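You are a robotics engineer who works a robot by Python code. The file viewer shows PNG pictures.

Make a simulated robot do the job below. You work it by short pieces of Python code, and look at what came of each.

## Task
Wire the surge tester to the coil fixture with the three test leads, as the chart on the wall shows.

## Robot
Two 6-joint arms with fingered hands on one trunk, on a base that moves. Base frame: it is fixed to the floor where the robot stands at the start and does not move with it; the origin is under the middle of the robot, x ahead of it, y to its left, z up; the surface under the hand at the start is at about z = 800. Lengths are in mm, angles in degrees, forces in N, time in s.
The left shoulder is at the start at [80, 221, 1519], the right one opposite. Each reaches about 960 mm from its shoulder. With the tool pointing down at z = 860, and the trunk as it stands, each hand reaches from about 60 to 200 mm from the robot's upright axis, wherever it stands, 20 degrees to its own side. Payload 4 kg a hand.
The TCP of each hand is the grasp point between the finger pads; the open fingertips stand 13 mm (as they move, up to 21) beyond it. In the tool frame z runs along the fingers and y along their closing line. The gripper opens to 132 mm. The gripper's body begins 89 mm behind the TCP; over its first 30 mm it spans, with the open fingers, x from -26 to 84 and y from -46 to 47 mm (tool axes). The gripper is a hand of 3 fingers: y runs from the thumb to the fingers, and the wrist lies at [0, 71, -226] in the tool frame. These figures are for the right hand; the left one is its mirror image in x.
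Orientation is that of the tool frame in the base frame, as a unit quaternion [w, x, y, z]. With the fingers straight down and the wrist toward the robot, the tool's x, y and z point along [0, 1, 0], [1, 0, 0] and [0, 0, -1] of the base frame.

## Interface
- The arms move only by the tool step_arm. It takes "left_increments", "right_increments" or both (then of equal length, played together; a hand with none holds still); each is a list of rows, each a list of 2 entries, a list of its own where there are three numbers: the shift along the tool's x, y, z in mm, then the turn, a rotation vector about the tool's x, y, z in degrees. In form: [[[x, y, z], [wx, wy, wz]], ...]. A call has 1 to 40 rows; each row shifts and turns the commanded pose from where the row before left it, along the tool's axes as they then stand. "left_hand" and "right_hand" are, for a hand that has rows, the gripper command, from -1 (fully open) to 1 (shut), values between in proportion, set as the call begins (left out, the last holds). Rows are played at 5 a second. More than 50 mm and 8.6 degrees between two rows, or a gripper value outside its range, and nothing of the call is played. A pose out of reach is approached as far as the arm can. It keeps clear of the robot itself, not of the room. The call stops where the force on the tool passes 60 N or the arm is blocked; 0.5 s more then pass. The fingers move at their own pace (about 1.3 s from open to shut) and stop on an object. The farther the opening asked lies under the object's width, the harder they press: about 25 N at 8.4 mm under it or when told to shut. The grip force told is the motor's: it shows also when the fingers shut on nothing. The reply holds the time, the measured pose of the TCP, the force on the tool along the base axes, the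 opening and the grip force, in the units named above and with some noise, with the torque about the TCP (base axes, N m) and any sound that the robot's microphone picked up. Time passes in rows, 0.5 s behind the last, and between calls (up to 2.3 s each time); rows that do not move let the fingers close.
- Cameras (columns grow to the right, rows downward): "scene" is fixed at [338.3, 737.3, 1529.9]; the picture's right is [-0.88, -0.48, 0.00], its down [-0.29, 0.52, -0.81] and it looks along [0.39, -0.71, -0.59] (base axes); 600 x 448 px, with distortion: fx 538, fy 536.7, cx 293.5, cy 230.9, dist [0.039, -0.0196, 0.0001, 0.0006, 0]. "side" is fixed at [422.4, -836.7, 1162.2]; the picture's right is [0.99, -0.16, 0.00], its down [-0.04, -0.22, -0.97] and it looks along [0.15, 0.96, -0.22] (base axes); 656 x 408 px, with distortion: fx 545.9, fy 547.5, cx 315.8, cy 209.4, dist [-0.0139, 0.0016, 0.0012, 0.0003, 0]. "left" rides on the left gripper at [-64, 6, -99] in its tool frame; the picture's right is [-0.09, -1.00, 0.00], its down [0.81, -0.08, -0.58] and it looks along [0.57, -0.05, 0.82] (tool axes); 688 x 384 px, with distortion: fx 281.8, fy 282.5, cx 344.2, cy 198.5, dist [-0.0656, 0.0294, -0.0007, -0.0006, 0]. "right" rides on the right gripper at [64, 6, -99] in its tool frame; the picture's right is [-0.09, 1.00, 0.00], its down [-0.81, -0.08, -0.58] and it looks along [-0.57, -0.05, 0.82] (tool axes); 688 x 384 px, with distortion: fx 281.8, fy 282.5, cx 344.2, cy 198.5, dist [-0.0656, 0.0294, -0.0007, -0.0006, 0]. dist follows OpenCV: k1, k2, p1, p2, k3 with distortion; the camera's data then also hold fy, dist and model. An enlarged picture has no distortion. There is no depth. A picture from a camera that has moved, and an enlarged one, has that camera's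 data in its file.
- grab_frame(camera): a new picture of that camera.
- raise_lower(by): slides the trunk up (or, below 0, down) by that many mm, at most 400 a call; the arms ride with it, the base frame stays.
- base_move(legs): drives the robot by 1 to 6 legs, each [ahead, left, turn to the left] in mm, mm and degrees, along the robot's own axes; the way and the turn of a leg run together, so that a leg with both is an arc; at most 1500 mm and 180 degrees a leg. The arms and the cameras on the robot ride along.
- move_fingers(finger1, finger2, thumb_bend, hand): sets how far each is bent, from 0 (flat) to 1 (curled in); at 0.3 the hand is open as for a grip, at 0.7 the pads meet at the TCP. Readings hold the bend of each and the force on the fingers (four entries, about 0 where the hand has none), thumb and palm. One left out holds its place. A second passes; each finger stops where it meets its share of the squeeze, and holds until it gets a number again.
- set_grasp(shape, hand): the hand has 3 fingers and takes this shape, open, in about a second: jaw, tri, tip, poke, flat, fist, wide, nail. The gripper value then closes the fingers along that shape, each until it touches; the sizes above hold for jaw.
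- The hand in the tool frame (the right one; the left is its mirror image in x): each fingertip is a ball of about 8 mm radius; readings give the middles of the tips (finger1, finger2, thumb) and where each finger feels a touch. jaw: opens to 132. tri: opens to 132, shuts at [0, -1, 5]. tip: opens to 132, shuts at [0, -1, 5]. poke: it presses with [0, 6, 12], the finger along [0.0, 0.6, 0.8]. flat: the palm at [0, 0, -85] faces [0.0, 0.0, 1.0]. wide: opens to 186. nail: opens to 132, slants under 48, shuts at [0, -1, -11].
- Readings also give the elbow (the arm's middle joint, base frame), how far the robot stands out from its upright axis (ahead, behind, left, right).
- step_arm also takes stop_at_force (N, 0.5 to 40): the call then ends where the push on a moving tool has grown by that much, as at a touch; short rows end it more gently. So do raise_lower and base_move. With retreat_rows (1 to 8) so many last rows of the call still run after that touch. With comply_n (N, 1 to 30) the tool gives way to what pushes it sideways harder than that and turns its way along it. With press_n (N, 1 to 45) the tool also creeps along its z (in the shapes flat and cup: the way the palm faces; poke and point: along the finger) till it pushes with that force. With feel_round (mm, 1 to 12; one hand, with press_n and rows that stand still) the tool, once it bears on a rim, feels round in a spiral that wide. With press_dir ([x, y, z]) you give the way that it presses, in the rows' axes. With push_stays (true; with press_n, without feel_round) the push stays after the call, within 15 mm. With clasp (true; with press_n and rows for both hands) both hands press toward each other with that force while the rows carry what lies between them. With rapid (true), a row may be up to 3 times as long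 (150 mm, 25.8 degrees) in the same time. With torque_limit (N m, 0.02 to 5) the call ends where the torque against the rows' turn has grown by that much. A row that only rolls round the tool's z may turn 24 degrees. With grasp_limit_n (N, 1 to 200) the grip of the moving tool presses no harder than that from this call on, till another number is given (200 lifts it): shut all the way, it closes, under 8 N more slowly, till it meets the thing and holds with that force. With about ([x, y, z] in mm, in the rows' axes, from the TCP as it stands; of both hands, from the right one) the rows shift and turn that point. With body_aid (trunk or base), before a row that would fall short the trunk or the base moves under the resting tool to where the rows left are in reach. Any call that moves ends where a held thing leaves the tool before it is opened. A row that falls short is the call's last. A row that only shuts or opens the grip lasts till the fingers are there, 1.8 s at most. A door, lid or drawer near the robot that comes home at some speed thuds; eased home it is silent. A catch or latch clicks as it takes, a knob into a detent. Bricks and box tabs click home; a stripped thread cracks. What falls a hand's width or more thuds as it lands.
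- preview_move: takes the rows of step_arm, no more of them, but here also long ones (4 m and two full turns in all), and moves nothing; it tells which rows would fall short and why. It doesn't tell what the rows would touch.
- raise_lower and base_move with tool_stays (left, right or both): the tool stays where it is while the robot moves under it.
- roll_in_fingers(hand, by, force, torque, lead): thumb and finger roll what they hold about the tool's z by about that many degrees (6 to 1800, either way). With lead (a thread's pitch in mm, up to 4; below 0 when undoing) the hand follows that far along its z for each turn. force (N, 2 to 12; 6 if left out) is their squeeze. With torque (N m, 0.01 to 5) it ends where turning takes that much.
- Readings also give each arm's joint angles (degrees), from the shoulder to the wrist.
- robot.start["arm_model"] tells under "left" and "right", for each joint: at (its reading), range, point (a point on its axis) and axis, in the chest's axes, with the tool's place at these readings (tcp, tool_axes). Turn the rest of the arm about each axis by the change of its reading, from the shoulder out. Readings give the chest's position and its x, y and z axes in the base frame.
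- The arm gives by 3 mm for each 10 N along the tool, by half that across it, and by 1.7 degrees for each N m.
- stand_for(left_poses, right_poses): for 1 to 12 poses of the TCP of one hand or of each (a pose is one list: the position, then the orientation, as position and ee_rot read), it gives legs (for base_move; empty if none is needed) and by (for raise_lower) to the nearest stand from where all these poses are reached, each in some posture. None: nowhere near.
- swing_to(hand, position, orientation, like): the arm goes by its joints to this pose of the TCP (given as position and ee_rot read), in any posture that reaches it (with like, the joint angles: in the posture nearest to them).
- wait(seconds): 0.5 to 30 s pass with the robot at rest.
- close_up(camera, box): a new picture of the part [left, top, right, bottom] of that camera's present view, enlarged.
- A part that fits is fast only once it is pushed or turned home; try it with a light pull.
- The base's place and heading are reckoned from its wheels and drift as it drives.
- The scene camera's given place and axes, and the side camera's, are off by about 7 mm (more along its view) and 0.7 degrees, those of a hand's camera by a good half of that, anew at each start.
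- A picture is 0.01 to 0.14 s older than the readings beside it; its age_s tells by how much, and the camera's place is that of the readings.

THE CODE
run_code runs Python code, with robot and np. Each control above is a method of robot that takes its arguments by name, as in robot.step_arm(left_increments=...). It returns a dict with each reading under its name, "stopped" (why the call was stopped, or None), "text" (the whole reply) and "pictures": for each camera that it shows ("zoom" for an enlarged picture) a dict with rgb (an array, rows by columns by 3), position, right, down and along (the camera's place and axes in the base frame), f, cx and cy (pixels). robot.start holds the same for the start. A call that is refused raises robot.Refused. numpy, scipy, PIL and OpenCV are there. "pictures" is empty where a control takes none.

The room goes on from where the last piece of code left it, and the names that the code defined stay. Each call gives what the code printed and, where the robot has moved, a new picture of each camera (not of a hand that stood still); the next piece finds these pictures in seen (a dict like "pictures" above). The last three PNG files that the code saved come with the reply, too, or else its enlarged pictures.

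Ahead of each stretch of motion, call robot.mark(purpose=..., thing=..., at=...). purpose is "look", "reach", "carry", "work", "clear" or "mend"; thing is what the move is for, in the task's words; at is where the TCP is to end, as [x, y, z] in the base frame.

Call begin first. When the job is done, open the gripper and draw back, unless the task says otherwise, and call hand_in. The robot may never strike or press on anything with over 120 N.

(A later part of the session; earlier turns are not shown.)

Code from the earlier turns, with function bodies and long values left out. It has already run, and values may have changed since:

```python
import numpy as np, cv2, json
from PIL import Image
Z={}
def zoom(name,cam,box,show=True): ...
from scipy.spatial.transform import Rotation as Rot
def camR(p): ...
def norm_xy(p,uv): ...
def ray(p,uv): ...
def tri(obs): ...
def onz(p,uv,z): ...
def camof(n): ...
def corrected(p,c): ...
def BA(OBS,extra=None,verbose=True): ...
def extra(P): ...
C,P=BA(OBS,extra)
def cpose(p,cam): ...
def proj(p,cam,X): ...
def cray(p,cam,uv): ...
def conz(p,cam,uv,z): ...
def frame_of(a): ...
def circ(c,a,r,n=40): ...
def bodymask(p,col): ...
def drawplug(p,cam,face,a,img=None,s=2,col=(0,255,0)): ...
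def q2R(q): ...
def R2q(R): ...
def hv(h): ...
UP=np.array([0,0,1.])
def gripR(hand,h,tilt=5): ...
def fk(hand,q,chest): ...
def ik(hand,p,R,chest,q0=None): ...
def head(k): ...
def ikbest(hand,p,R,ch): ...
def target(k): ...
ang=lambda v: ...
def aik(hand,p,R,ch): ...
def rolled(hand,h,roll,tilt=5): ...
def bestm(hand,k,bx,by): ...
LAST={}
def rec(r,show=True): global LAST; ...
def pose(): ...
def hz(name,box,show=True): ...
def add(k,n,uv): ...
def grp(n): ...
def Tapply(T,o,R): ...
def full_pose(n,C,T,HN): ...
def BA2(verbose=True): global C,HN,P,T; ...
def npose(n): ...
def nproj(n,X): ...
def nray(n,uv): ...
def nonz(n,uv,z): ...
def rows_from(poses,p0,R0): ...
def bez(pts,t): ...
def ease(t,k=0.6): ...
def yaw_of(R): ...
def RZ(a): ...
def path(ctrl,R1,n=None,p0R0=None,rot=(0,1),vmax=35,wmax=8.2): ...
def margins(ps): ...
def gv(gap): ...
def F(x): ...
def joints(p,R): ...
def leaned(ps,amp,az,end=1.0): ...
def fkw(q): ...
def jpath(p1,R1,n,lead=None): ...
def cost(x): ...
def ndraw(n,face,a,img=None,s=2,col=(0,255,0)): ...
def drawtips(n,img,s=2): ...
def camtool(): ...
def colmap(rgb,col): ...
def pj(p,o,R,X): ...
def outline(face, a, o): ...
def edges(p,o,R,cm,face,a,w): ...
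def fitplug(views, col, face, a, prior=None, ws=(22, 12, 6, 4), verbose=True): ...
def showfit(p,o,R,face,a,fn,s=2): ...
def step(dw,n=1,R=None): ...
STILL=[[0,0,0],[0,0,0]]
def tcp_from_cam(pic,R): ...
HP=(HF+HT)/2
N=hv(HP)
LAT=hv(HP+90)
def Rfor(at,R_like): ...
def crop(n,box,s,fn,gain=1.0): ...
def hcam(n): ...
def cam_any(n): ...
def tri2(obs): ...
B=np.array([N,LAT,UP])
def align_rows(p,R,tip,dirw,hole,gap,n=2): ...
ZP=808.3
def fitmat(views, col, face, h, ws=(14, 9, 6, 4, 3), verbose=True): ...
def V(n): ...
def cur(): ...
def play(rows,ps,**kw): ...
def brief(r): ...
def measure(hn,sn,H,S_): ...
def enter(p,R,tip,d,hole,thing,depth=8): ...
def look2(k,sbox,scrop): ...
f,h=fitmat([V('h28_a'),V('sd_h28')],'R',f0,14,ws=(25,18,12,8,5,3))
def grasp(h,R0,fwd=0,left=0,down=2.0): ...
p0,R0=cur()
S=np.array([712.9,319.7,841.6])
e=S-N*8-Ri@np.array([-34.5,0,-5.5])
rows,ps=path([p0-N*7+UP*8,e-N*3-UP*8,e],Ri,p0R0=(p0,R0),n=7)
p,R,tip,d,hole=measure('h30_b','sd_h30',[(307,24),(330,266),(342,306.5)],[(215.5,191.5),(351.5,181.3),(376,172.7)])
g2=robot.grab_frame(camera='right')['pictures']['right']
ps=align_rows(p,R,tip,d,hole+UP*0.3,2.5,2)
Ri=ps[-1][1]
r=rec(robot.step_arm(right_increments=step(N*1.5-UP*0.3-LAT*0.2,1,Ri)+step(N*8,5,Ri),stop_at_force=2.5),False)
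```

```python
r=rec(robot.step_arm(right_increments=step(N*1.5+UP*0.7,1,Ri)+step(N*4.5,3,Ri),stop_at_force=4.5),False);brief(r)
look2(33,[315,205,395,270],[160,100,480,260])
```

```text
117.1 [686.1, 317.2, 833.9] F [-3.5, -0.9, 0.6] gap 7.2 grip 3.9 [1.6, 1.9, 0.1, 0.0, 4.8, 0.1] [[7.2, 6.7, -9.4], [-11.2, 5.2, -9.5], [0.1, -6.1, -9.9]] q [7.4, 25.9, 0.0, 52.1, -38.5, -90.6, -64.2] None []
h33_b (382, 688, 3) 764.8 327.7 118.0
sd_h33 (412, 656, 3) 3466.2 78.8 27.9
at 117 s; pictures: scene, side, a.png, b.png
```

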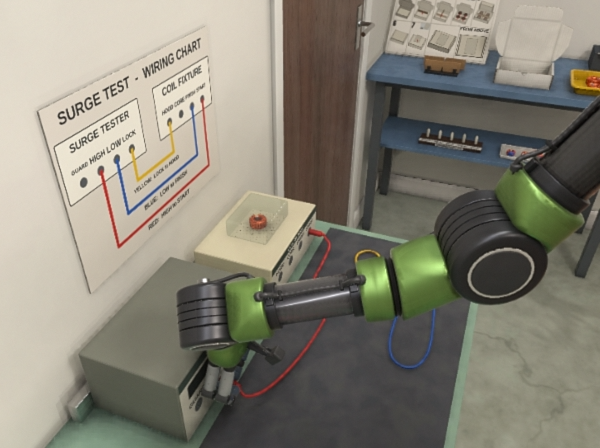

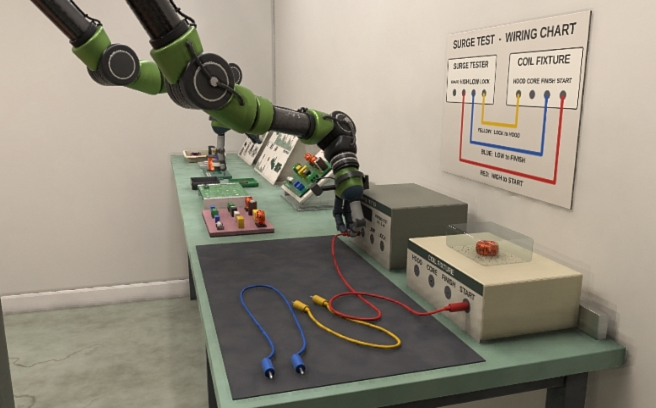

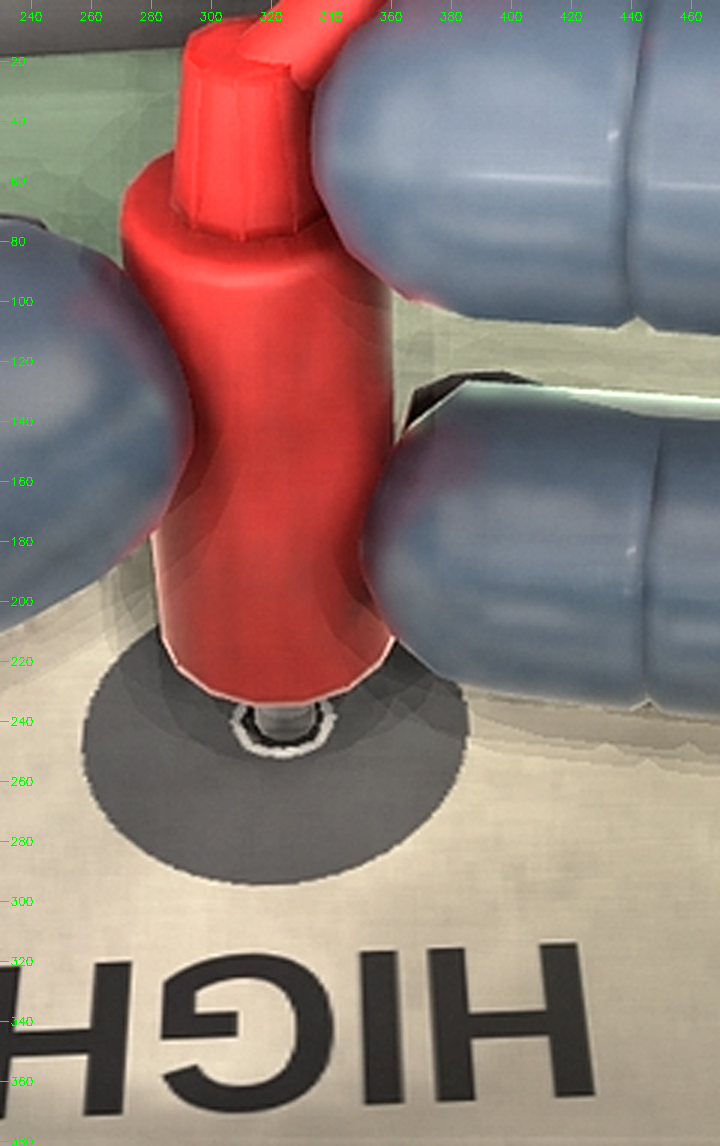

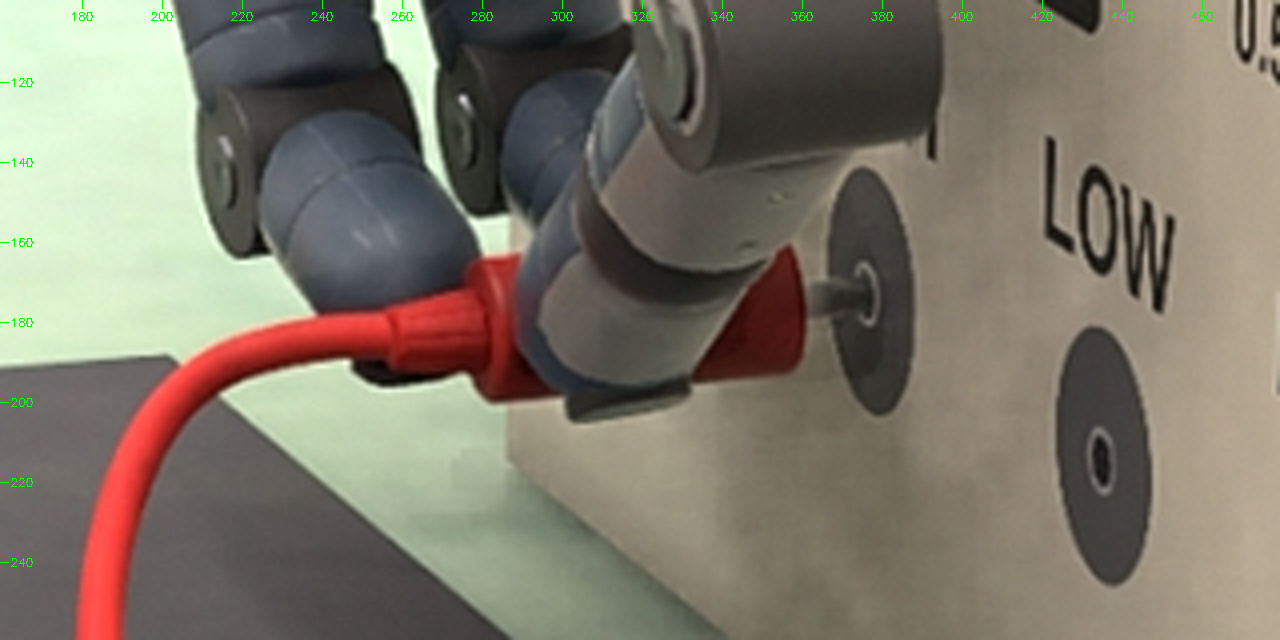

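```python
def regrip_plan(hn,sn,H,S_,tilt=4):
    tail,e1=tri2([(hn,H[0]),(sn,S_[0])]);hole,e3=tri2([(hn,H[1]),(sn,S_[1])])
    p,R=Z[hn]['tcp'];p=(p+tcp_from_cam(Z[hn],R))/2;d=hole-tail;a=d/np.linalg.norm(d)
    print('gap',round(np.linalg.norm(d)-35.3,1),'dir',np.round(B@a,3).tolist(),e1,e3,'faceT',R.T@(tail+a*35.3-p),'rearT',R.T@(tail+a*9-p))
    Rn=gripR('right',HP,tilt);pn=tail+a*(35.3-20.6)-Rn@np.array([0,0.0,-12.3])
    print('shift',B@(pn-p));return p,R,pn,Rn,np.linalg.norm(d)-35.3
p,R,pn,Rn,gap=regrip_plan('h33_b','sd_h33',[(308,16),(323.5,240)],[(257.5,185),(376,172.7)])
load=-np.array(LAST['right_contact_force'])@N
rows=rows_from([(p-N*0.55*load,R),(pn-N*0.55*load,Rn)],p,R)+[STILL]
robot.mark(purpose='work',thing='red test lead, second plug into HIGH',at=F(pn))
r=rec(robot.step_arm(right_increments=rows,right_hand=gv(17),grasp_limit_n=20),False);brief(r);print(F(pn))
look2(34,[315,205,395,270],[160,100,480,260])
```

```text
gap 8.2 dir [0.999, -0.023, 0.044] [0.6 0.6] [0.8 0.8] faceT [-19.5  -1.4  -5. ] rearT [ 6.8 -0.1 -5.7]
shift [-0.6 -0.4 -6.8]
118.0 [683.7, 317.2, 830.5] F [0.3, -0.5, -0.3] gap 16.9 grip 0.1 [0.0, 0.1, 0.0, 0.1, 0.0, 0.0] None q [7.6, 26.4, 0.0, 50.6, -37.8, -90.5, -62.5] None []
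[685.5, 316.4, 828.0]
h34_b (382, 688, 3) 764.8 327.7 118.0
sd_h34 (412, 656, 3) 3466.2 78.8 27.9
at 118 s; pictures: scene, right, side, a.png, b.png
```

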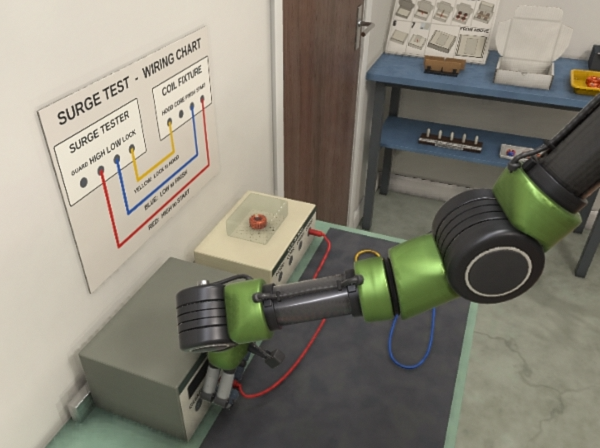

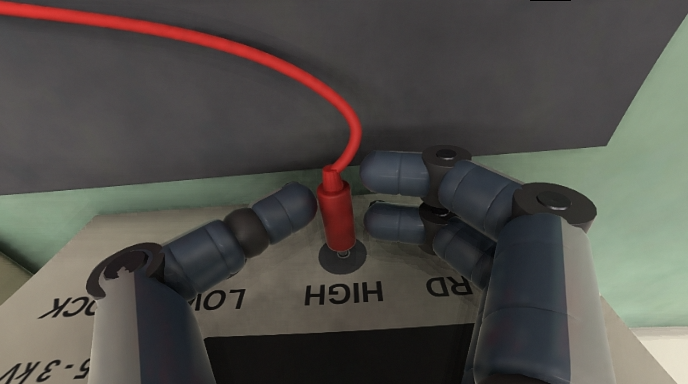

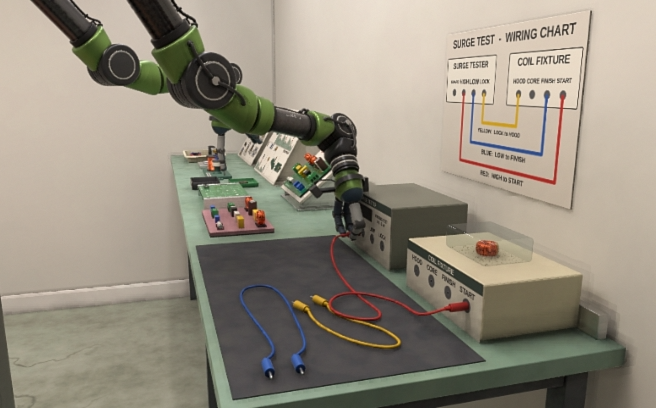

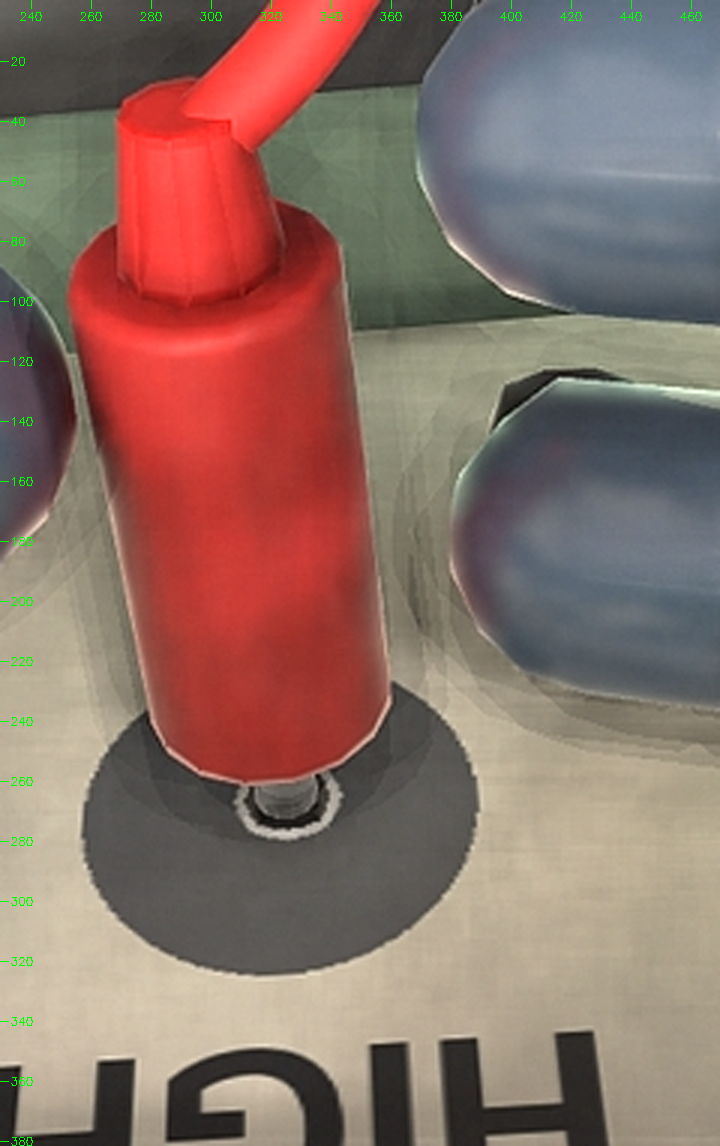

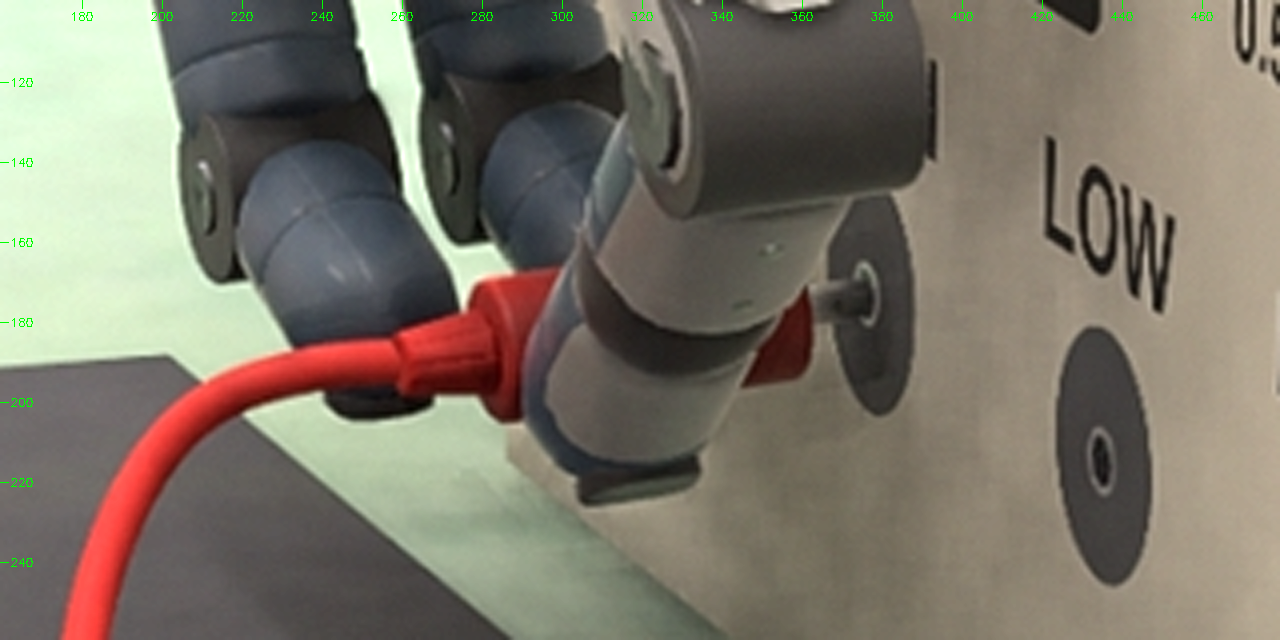

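```python
def seat(hn,sn,H,S_,thing,tilt=4):
    tail,e1=tri2([(hn,H[0]),(sn,S_[0])]);hole,e3=tri2([(hn,H[1]),(sn,S_[1])])
    p,R=Z[hn]['tcp'];p=(p+tcp_from_cam(Z[hn],R))/2;d=hole-tail;a=d/np.linalg.norm(d);gap=np.linalg.norm(d)-35.3
    off=R@np.array([0,-0.6,-12.3]);mid=tail+a*14.5;pn=mid-off
    level=hole-N*(gap+20.8)-mid;level-=N*(level@N)
    print('gap',round(gap,1),'dir',np.round(B@a,3).tolist(),e1,e3,'shift',B@(pn-p),'level',B@level)
    robot.mark(purpose='work',thing=thing,at=F(pn+level+N*gap))
    sh=pn-p+level*0.4
    if np.linalg.norm(sh)>0.8: r=rec(robot.step_arm(right_increments=step(sh,1,R)),False)
    else: level=level+sh/0.6
    r=rec(robot.step_arm(right_increments=[STILL]*3,right_hand=1,grasp_limit_n=20),False);brief(r)
    tot=gap+11.5
    r=rec(robot.step_arm(right_increments=step(level*0.6+N*1.5,1,R)+step(N*(tot-1.5),int(tot/1.8),R),stop_at_force=25),False);brief(r)
    return r
r=seat('h34_b','sd_h34',[(288,36),(325,265.5)],[(260,190),(376,172.7)],'red test lead, second plug into HIGH')
look2(35,[315,205,395,270],[160,100,480,260])
zoom('sc_h35','scene',[185,335,265,410])
```

```text
gap 8.2 dir [0.997, 0.019, 0.076] [0.1 0.1] [0.5 0.5] shift [ 0.8 -1.7 -3.4] level [0.  0.6 2.2]
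121.0 [683.8, 314.3, 826.6] F [0.3, -0.7, 0.4] gap 6.7 grip 20.3 [4.0, 5.9, 0.0, 0.0, 14.9, 0.0] [[8.9, 2.7, -13.8], [-11.5, 6.3, -13.4], [-0.1, -7.7, -13.4]] q [7.8, 26.4, 0.0, 49.9, -37.8, -89.9, -62.3] None []
123.6 [693.7, 316.0, 823.5] F [-24.0, -3.2, 0.2] gap 7.0 grip 20.4 [12.9, 7.8, 0.0, 0.1, 17.8, 0.0] [[7.5, 4.0, -13.4], [-11.6, 7.2, -14.4], [0.3, -6.2, -15.0]] q [8.2, 30.1, 0.0, 43.3, -38.0, -87.6, -61.2] None ['heard: snap']
h35_b (382, 688, 3) 764.8 327.7 118.0
sd_h35 (412, 656, 3) 3466.2 78.8 27.9
sc_h35 (447, 600, 3) 3218.9 708.5 -622.8
at 124 s; pictures: scene, right, side, a.png, b.png, sc_h35.png
```

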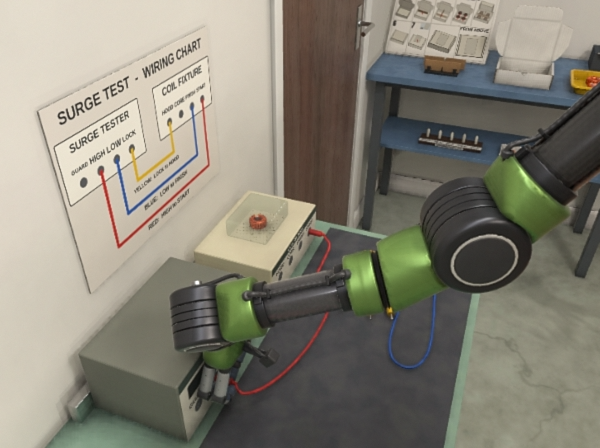

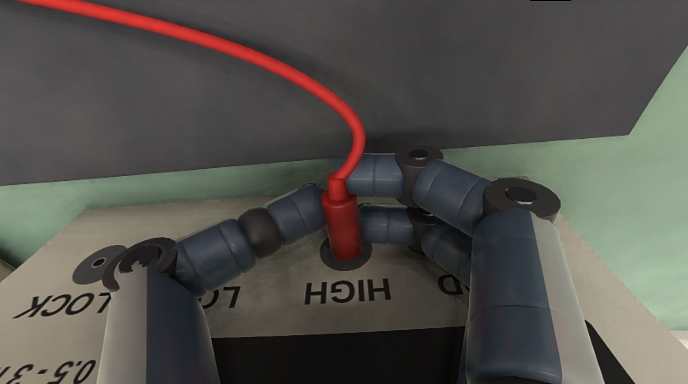

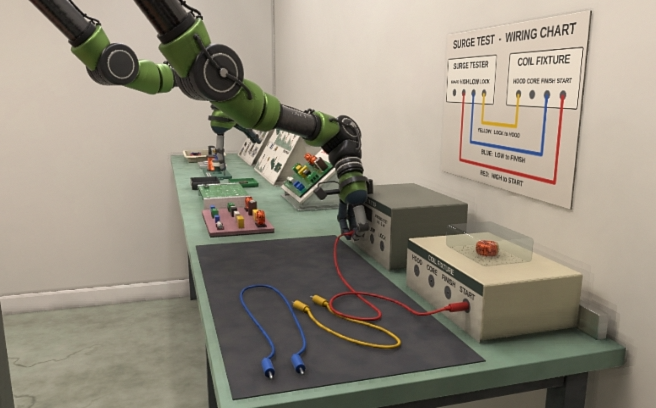

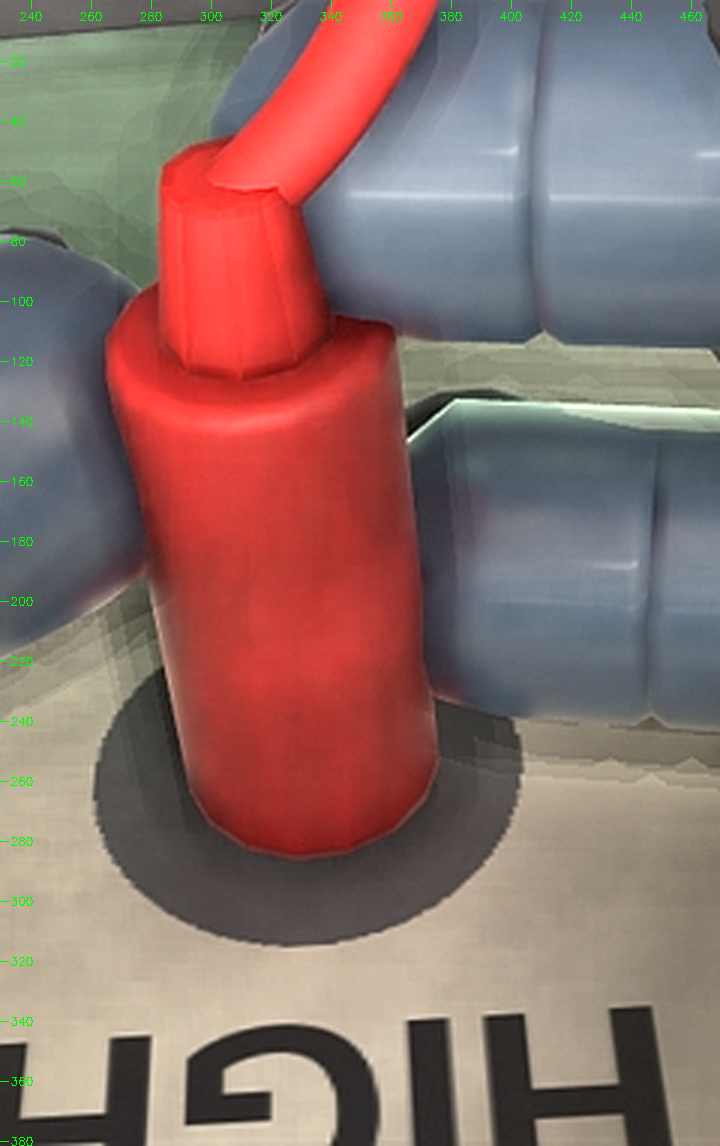

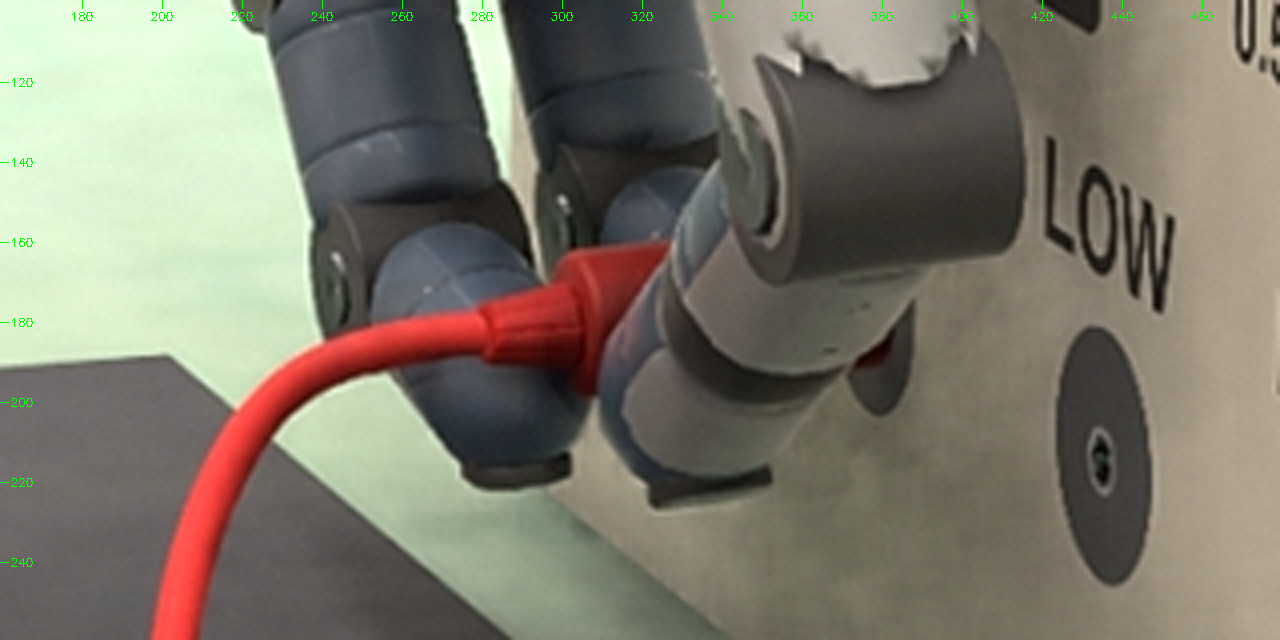

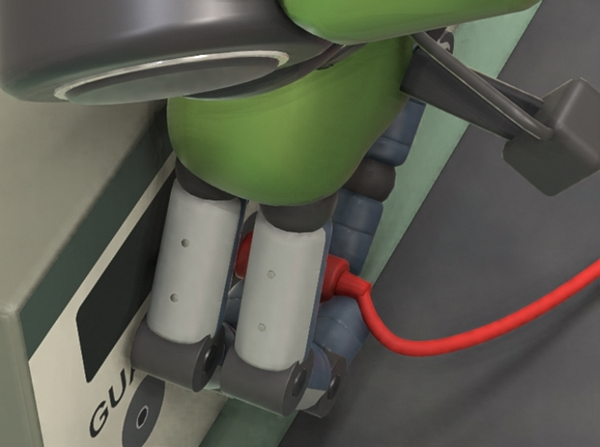

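```python
def pull(thing,c=0.45):
    p,R=pose();load=-np.array(LAST['right_contact_force'])@N
    robot.mark(purpose='work',thing=thing,at=F(p-N*1.5))
    r=rec(robot.step_arm(right_increments=step(-N*(c*load-1.5),2,R)+step(-N*6,6,R),stop_at_force=float(load+2.5)),False);brief(r);return r
r=pull('red test lead, light pull at HIGH')
look2(36,[315,205,395,270],[160,100,480,260])
```

```text
125.6 [691.6, 315.8, 826.5] F [1.9, 1.4, -2.8] gap 6.3 grip 20.1 [6.7, 8.2, 0.0, 0.0, 16.4, 0.0] [[8.4, 3.9, -14.5], [-12.2, 7.3, -13.5], [0.3, -5.1, -14.9]] q [8.1, 27.8, 0.0, 48.0, -37.8, -89.2, -62.2] None []
h36_b (382, 688, 3) 764.8 327.7 118.0
sd_h36 (412, 656, 3) 3466.2 78.8 27.9
at 126 s; pictures: scene, side, a.png, b.png
```

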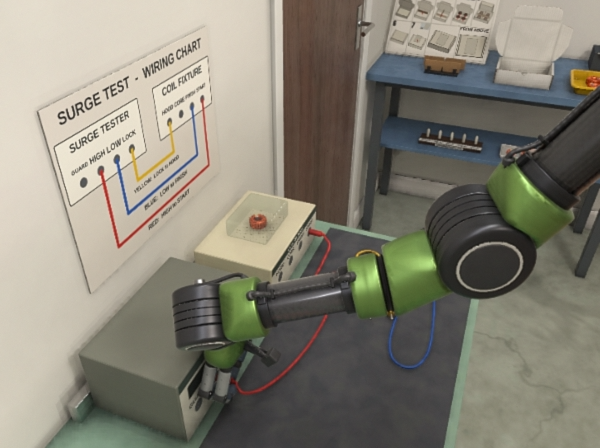

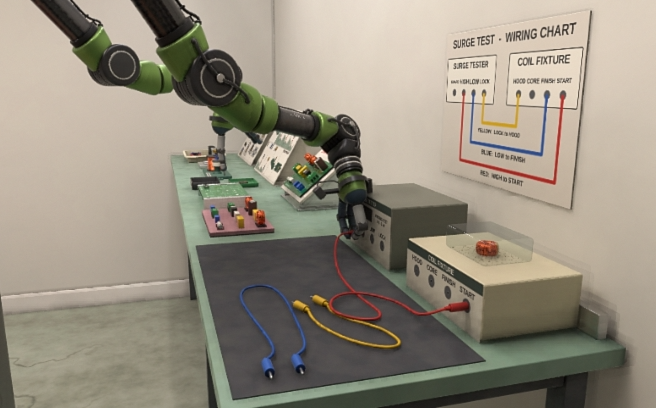

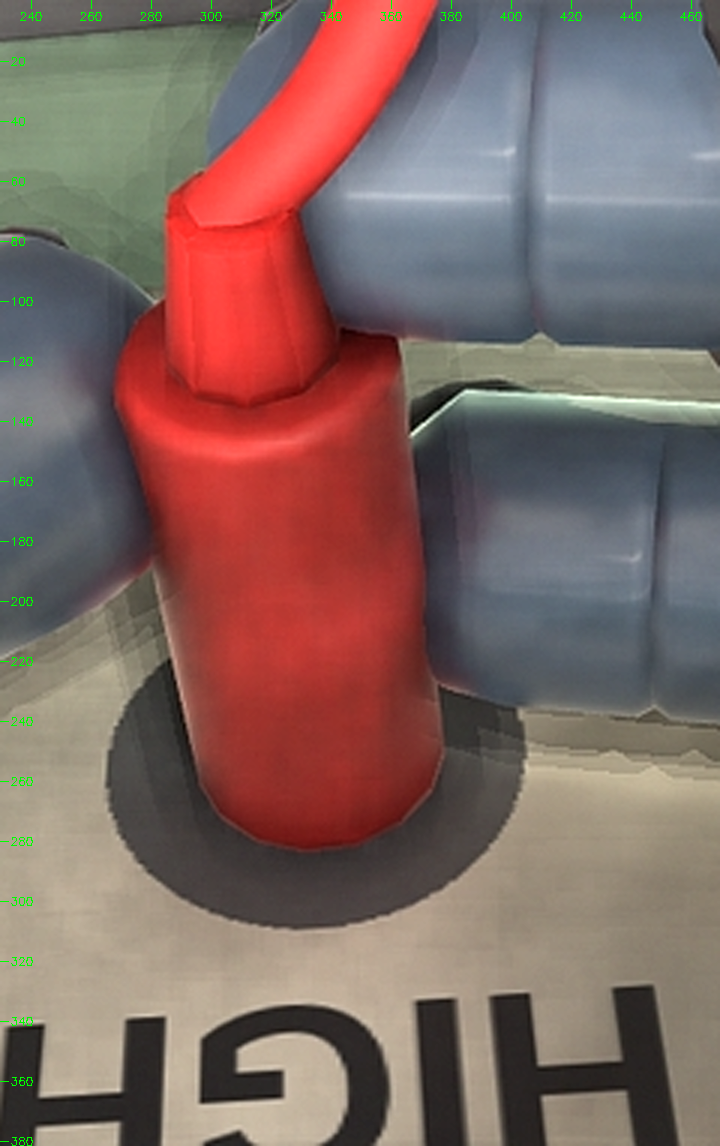

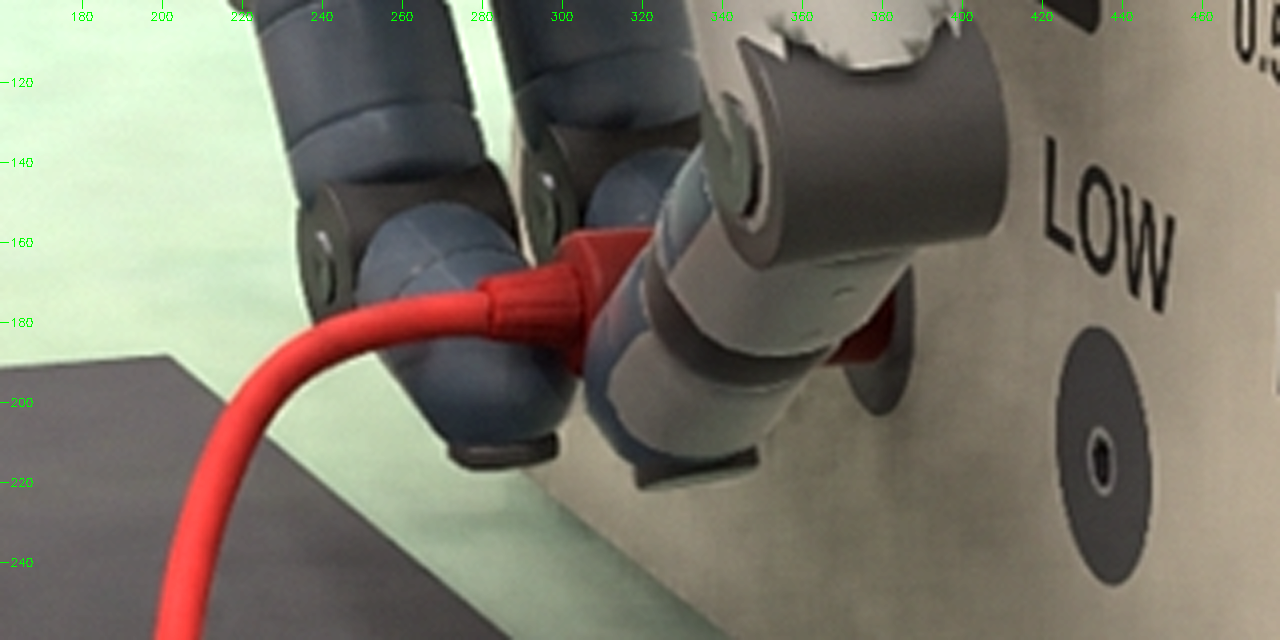

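```python
zoom('sd_y','side',[225,270,425,385])
zoom('sd_y2','side',[275,280,375,335],False)
for k in ['Y1','Y2']:
    f0=P[k+'tip']-hv(head(k))*14;print(k,f0,head(k))
    for n in ['sd_r','sc_pl','sd_y2']: f,hh=fitmat([V(n)],'Y',f0,head(k))
# plan view of the mat from the side camera
def planview(n,fn,x0=400,x1=800,y0=-260,y1=360,s=2,z=804):
    ys,xs=np.meshgrid(np.arange(y1,y0,-1/s),np.arange(x1,x0,-1/s));X=np.c_[xs.ravel(),ys.ravel(),np.full(xs.size,z)]
    uv=nproj(n,X).astype(np.float32).reshape(xs.shape+(2,));im=cv2.remap(Z[n]['rgb'],uv[...,0],uv[...,1],cv2.INTER_CUBIC)
    for x in range(x0,x1,50): cv2.putText(im,str(x),(2,int((x1-x)*s)),0,.45,(0,255,0),1);cv2.line(im,(0,int((x1-x)*s)),(im.shape[1],int((x1-x)*s)),(90,130,90),1)
    for y in range(y0+10,y1,50): cv2.putText(im,str(y),(int((y1-y)*s),12),0,.45,(0,255,0),1);cv2.line(im,(int((y1-y)*s),0),(int((y1-y)*s),im.shape[0]),(90,130,90),1)
    Image.fromarray(im).save(fn)
zoom('sd_all','side',[200,225,490,400],False);planview('sd_all','b.png')
```

```text
sd_y (412, 656, 3) 1788.5 297.7 -180.3
sd_y2 (412, 656, 3) 3580.0 267.4 -435.9
Y1 [568.5  30.6 807.4] 118.8709205892717
mat fit [567.91, 29.85, 119.54] [75] 0.19
mat fit [567.45, 32.67, 118.72] [69] 0.7
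mat fit [567.09, 29.59, 119.63] [72] 0.37
Y2 [533.6  10.5 807.3] 119.80895912191663
mat fit [533.25, 9.93, 119.63] [75] 0.26
mat fit [532.47, 12.53, 119.9] [71] 0.73
mat fit [533.01, 9.56, 120.71] [76] 0.55
sd_all (412, 656, 3) 1232.7 261.9 -26.6
at 126 s; pictures: sd_y.png, b.png
```

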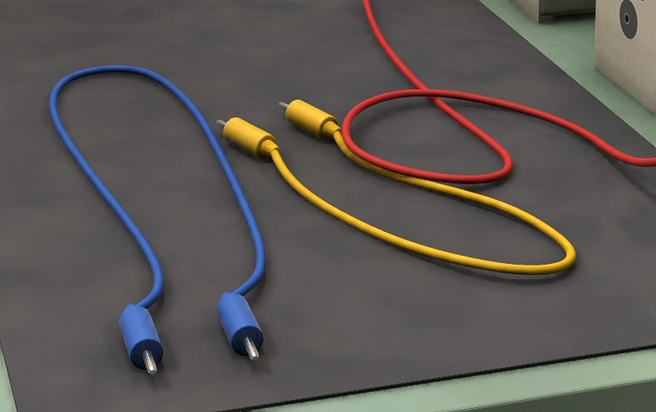

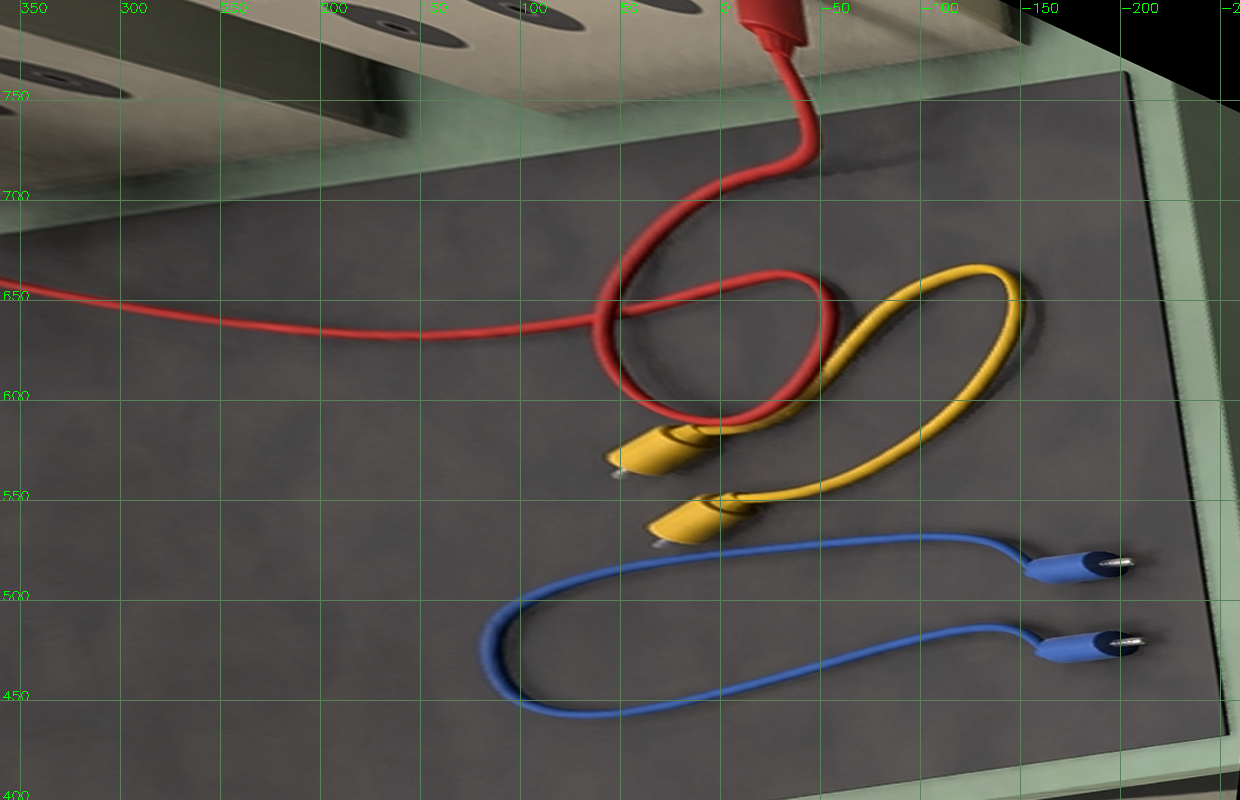

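```python
zoom('sd_b','side',[245,335,335,392],False)
f0=P['B1tip']-hv(head('B1'))*14
for n in ['sd_pl','sc_pl','sd_b']: f,h=fitmat([V(n)],'B',f0,head('B1'))
f=np.array([517.0,-199.3,ZP]);h=head('B1');print(h)
Rg=gripR('right',h,3);g=f-hv(h)*19.8;g[2]=826
p0,R0=cur();up=p0+UP*28-N*4
rows1=[STILL]*2+step((up-p0)*0.35,1,R0)+step((up-p0)*0.65,1,R0)
rows2,ps2=path([up+UP*30-N*45,np.array([560,20,885]),g+UP*28+np.array([0,8,0]),g],Rg,p0R0=(up,R0),rot=(0.2,1),vmax=42)
print(len(rows2),margins(ps2),[F(p)+[round(yaw_of(R))] for p,R in ps2[::2]+ps2[-2:]])
robot.mark(purpose='clear',thing='red test lead at HIGH',at=F(up))
r=rec(robot.step_arm(right_increments=rows1,right_hand=gv(26)),False);brief(r)
robot.mark(purpose='reach',thing='blue test lead, first plug',at=F(g))
r=play(rows2+[STILL],ps2,right_hand=gv(22));brief(r);print(F(g))
hz('h37_a',[270,100,430,250],False)
f,hh=fitmat([V('h37_a')],'B',f,h,ws=(25,14,9,6,4,3))
showfit(*V('h37_a'),f,hv(hh),'a.png');
zoom('sd_hi','side',[315,205,395,270])
```

```text
sd_b (412, 656, 3) 3945.2 514.7 -905.2
mat fit [517.0, -200.68, -84.05] [69] 0.52
mat fit [516.93, -197.93, -83.33] [76] 0.25
mat fit [517.03, -200.75, -84.11] [64] 0.49
-82.51983285770169
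24 [20, 19, 18, 17, 16, 14, 12, 11, 10, 9, 9, 9, 10, 11, 11, 11, 11, 11, 10, 9, 8, 7, 7, 6] [[684.7, 314.3, 857.1, 8], [673.6, 304.4, 862.9, 8], [657.2, 278.2, 868.8, 8], [636.1, 231.6, 873.4, 1], [611.8, 166.6, 875.2, -8], [586.8, 90.0, 873.7, -18], [563.4, 11.5, 868.8, -29], [543.9, -59.0, 861.2, -40], [529.5, -114.3, 852.1, -52], [520.5, -151.2, 842.8, -62], [516.0, -171.1, 834.5, -72], [514.5, -178.6, 828.2, -79], [514.5, -178.6, 828.2, -79], [514.4, -179.7, 826.0, -83]]
127.7 [685.9, 314.3, 856.6] F [-0.4, -0.1, -0.3] gap 27.2 grip 0.0 [0.1, 0.0, 0.1, 0.0, 0.1, 0.0] None q [7.9, 24.6, 0.0, 58.2, -38.0, -94.8, -66.3] None []
133.1 [512.5, -181.3, 826.7] F [0.0, 0.8, 0.0] gap 21.4 grip 0.0 [0.1, 0.0, 0.0, 0.1, 0.0, 0.1] None q [74.2, 15.2, 0.0, 67.0, -30.0, -108.9, -46.0] None []
[514.4, -179.7, 826.0]
h37_a (382, 688, 3) 711.7 328.8 251.3
mat fit [515.13, -201.13, -82.93] [70] 0.32
sd_hi (412, 656, 3) 3466.2 78.8 27.9
at 133 s; pictures: scene, right, side, a.png, sd_hi.png
```

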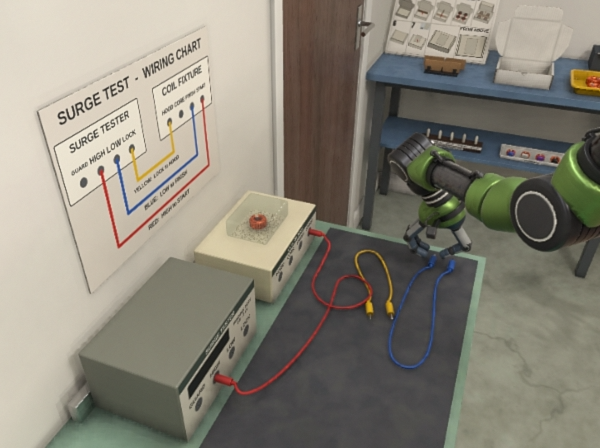

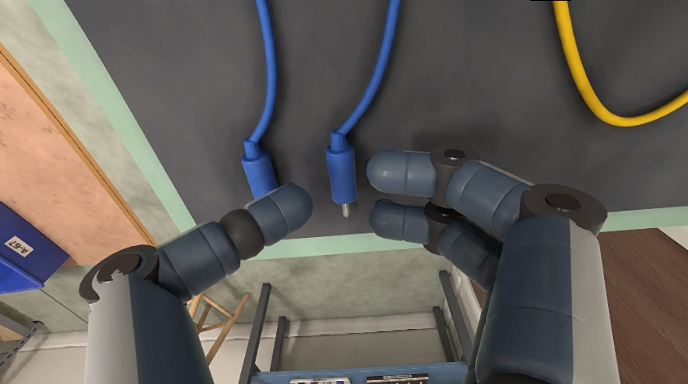

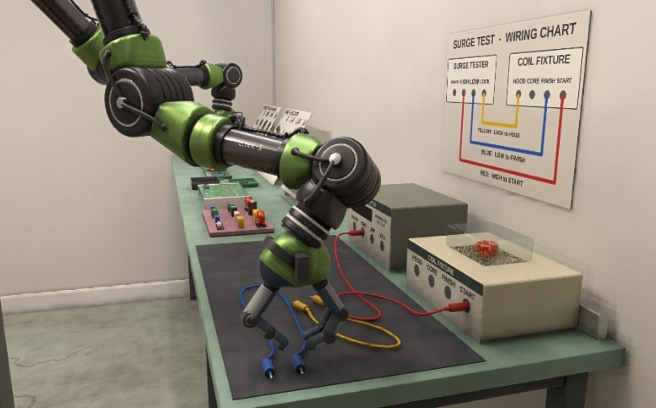

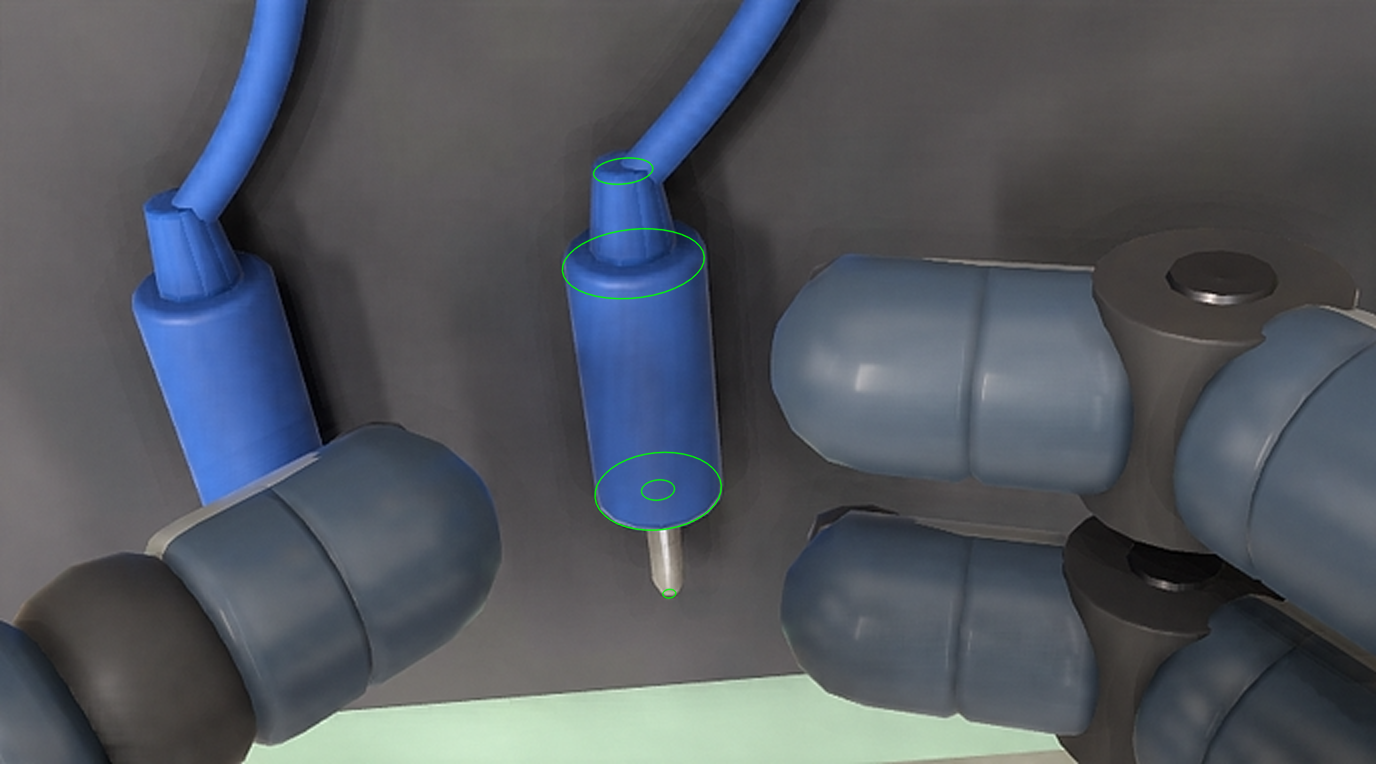

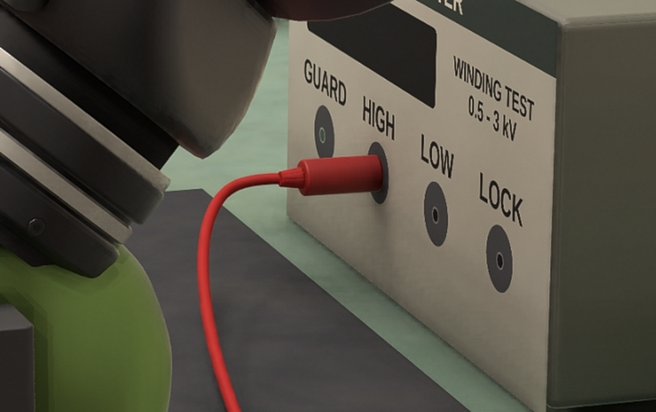

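```python
def descend(f,h,thing,col,k,z=803):
    p0,R0=cur();Rg=gripR('right',h,3);g=f-hv(h)*19.9;g[2]=z
    rows,ps=path([np.array([g[0],g[1],(p0[2]+z)/2+4]),g],Rg,p0R0=(p0,R0),n=3)
    robot.mark(purpose='reach',thing=thing,at=F(g))
    r=rec(robot.step_arm(right_increments=rows+[STILL]),False);brief(r)
    n='h%d_a'%k;hz(n,[270,120,430,270],False);f,hh=fitmat([V(n)],col,f,h);showfit(*V(n),f,hv(hh),'a.png')
    p0,R0=cur();print(F(p0),'face ahead',round((f-p0)@hv(h),2),'left',round((f-p0)@hv(h+90),2),'dh',round(hh-h,1))
    return f,p0,R0
h=hh
f,p0,R0=descend(f,h,'blue test lead, first plug','B',38)
def insR(roll,tilt=4.5): return Rot.from_rotvec(N*np.radians(roll)).as_matrix()@gripR('right',HP+1.3,tilt)
Ri=insR(10);print(Ri[:,1])
tipT=np.array([-34.3,-1.0,-4.8])
SL=np.array([712.8,319.4,841.6])-LAT*55.2;e=SL-N*12-Ri@tipT;print(F(SL),F(e))
pg=p0.copy();pg[2]=800
ctrl=[pg+UP*55,np.array([490,-60,900]),np.array([470,200,930]),np.array([540,240,880]),e-N*70+UP*25,e]
rows2,ps2=path(ctrl,Ri,p0R0=(pg,R0),rot=(0.03,0.5),vmax=40)
print(len(rows2),margins(ps2),[F(p)+[round(yaw_of(R))] for p,R in ps2[::2]])
print(robot.preview_move(right_increments=rows2)['text'])
```

```text
134.1 [513.8, -180.8, 804.0] F [0.1, 0.4, 0.1] gap 21.4 grip 0.1 [0.0, 0.0, 0.0, 0.0, 0.0, 0.1] None q [74.2, 16.8, 0.0, 60.7, -29.1, -105.2, -43.1] None []
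h38_a (382, 688, 3) 712.5 328.8 199.8
mat fit [515.7, -200.2, -82.84] [69] 0.67
[514.4, -180.8, 803.7] face ahead 19.41 left -1.09 dh 0.1
[-0.2  1.   0.2]
[720.8, 264.8, 841.6] [675.2, 259.7, 834.3]
29 [9, 10, 11, 13, 15, 17, 19, 21, 22, 24, 24, 25, 24, 24, 22, 20, 18, 17, 17, 18, 18, 19, 21, 22, 23, 25, 26, 27, 28] [[514.3, -180.3, 805.2, -82], [513.2, -174.4, 819.0, -72], [510.5, -156.6, 836.1, -58], [506.3, -122.2, 854.4, -43], [502.1, -70.4, 871.6, -26], [500.5, -5.7, 885.1, -11], [504.3, 63.5, 892.8, 2], [515.4, 127.4, 893.7, 9], [534.1, 178.7, 888.4, 9], [558.8, 214.4, 878.8, 9], [586.6, 236.1, 867.5, 9], [614.5, 247.8, 856.5, 9], [639.7, 254.0, 847.1, 9], [660.4, 257.5, 839.6, 9], [675.2, 259.7, 834.3, 9]]
every row is in reach
right fingertips at the last pose, as now bent (base frame): [[658.0, 275.0, 846.0], [682.0, 279.0, 848.0], [676.0, 238.0, 843.0]]
at 134 s; pictures: scene, right, side, a.png
```

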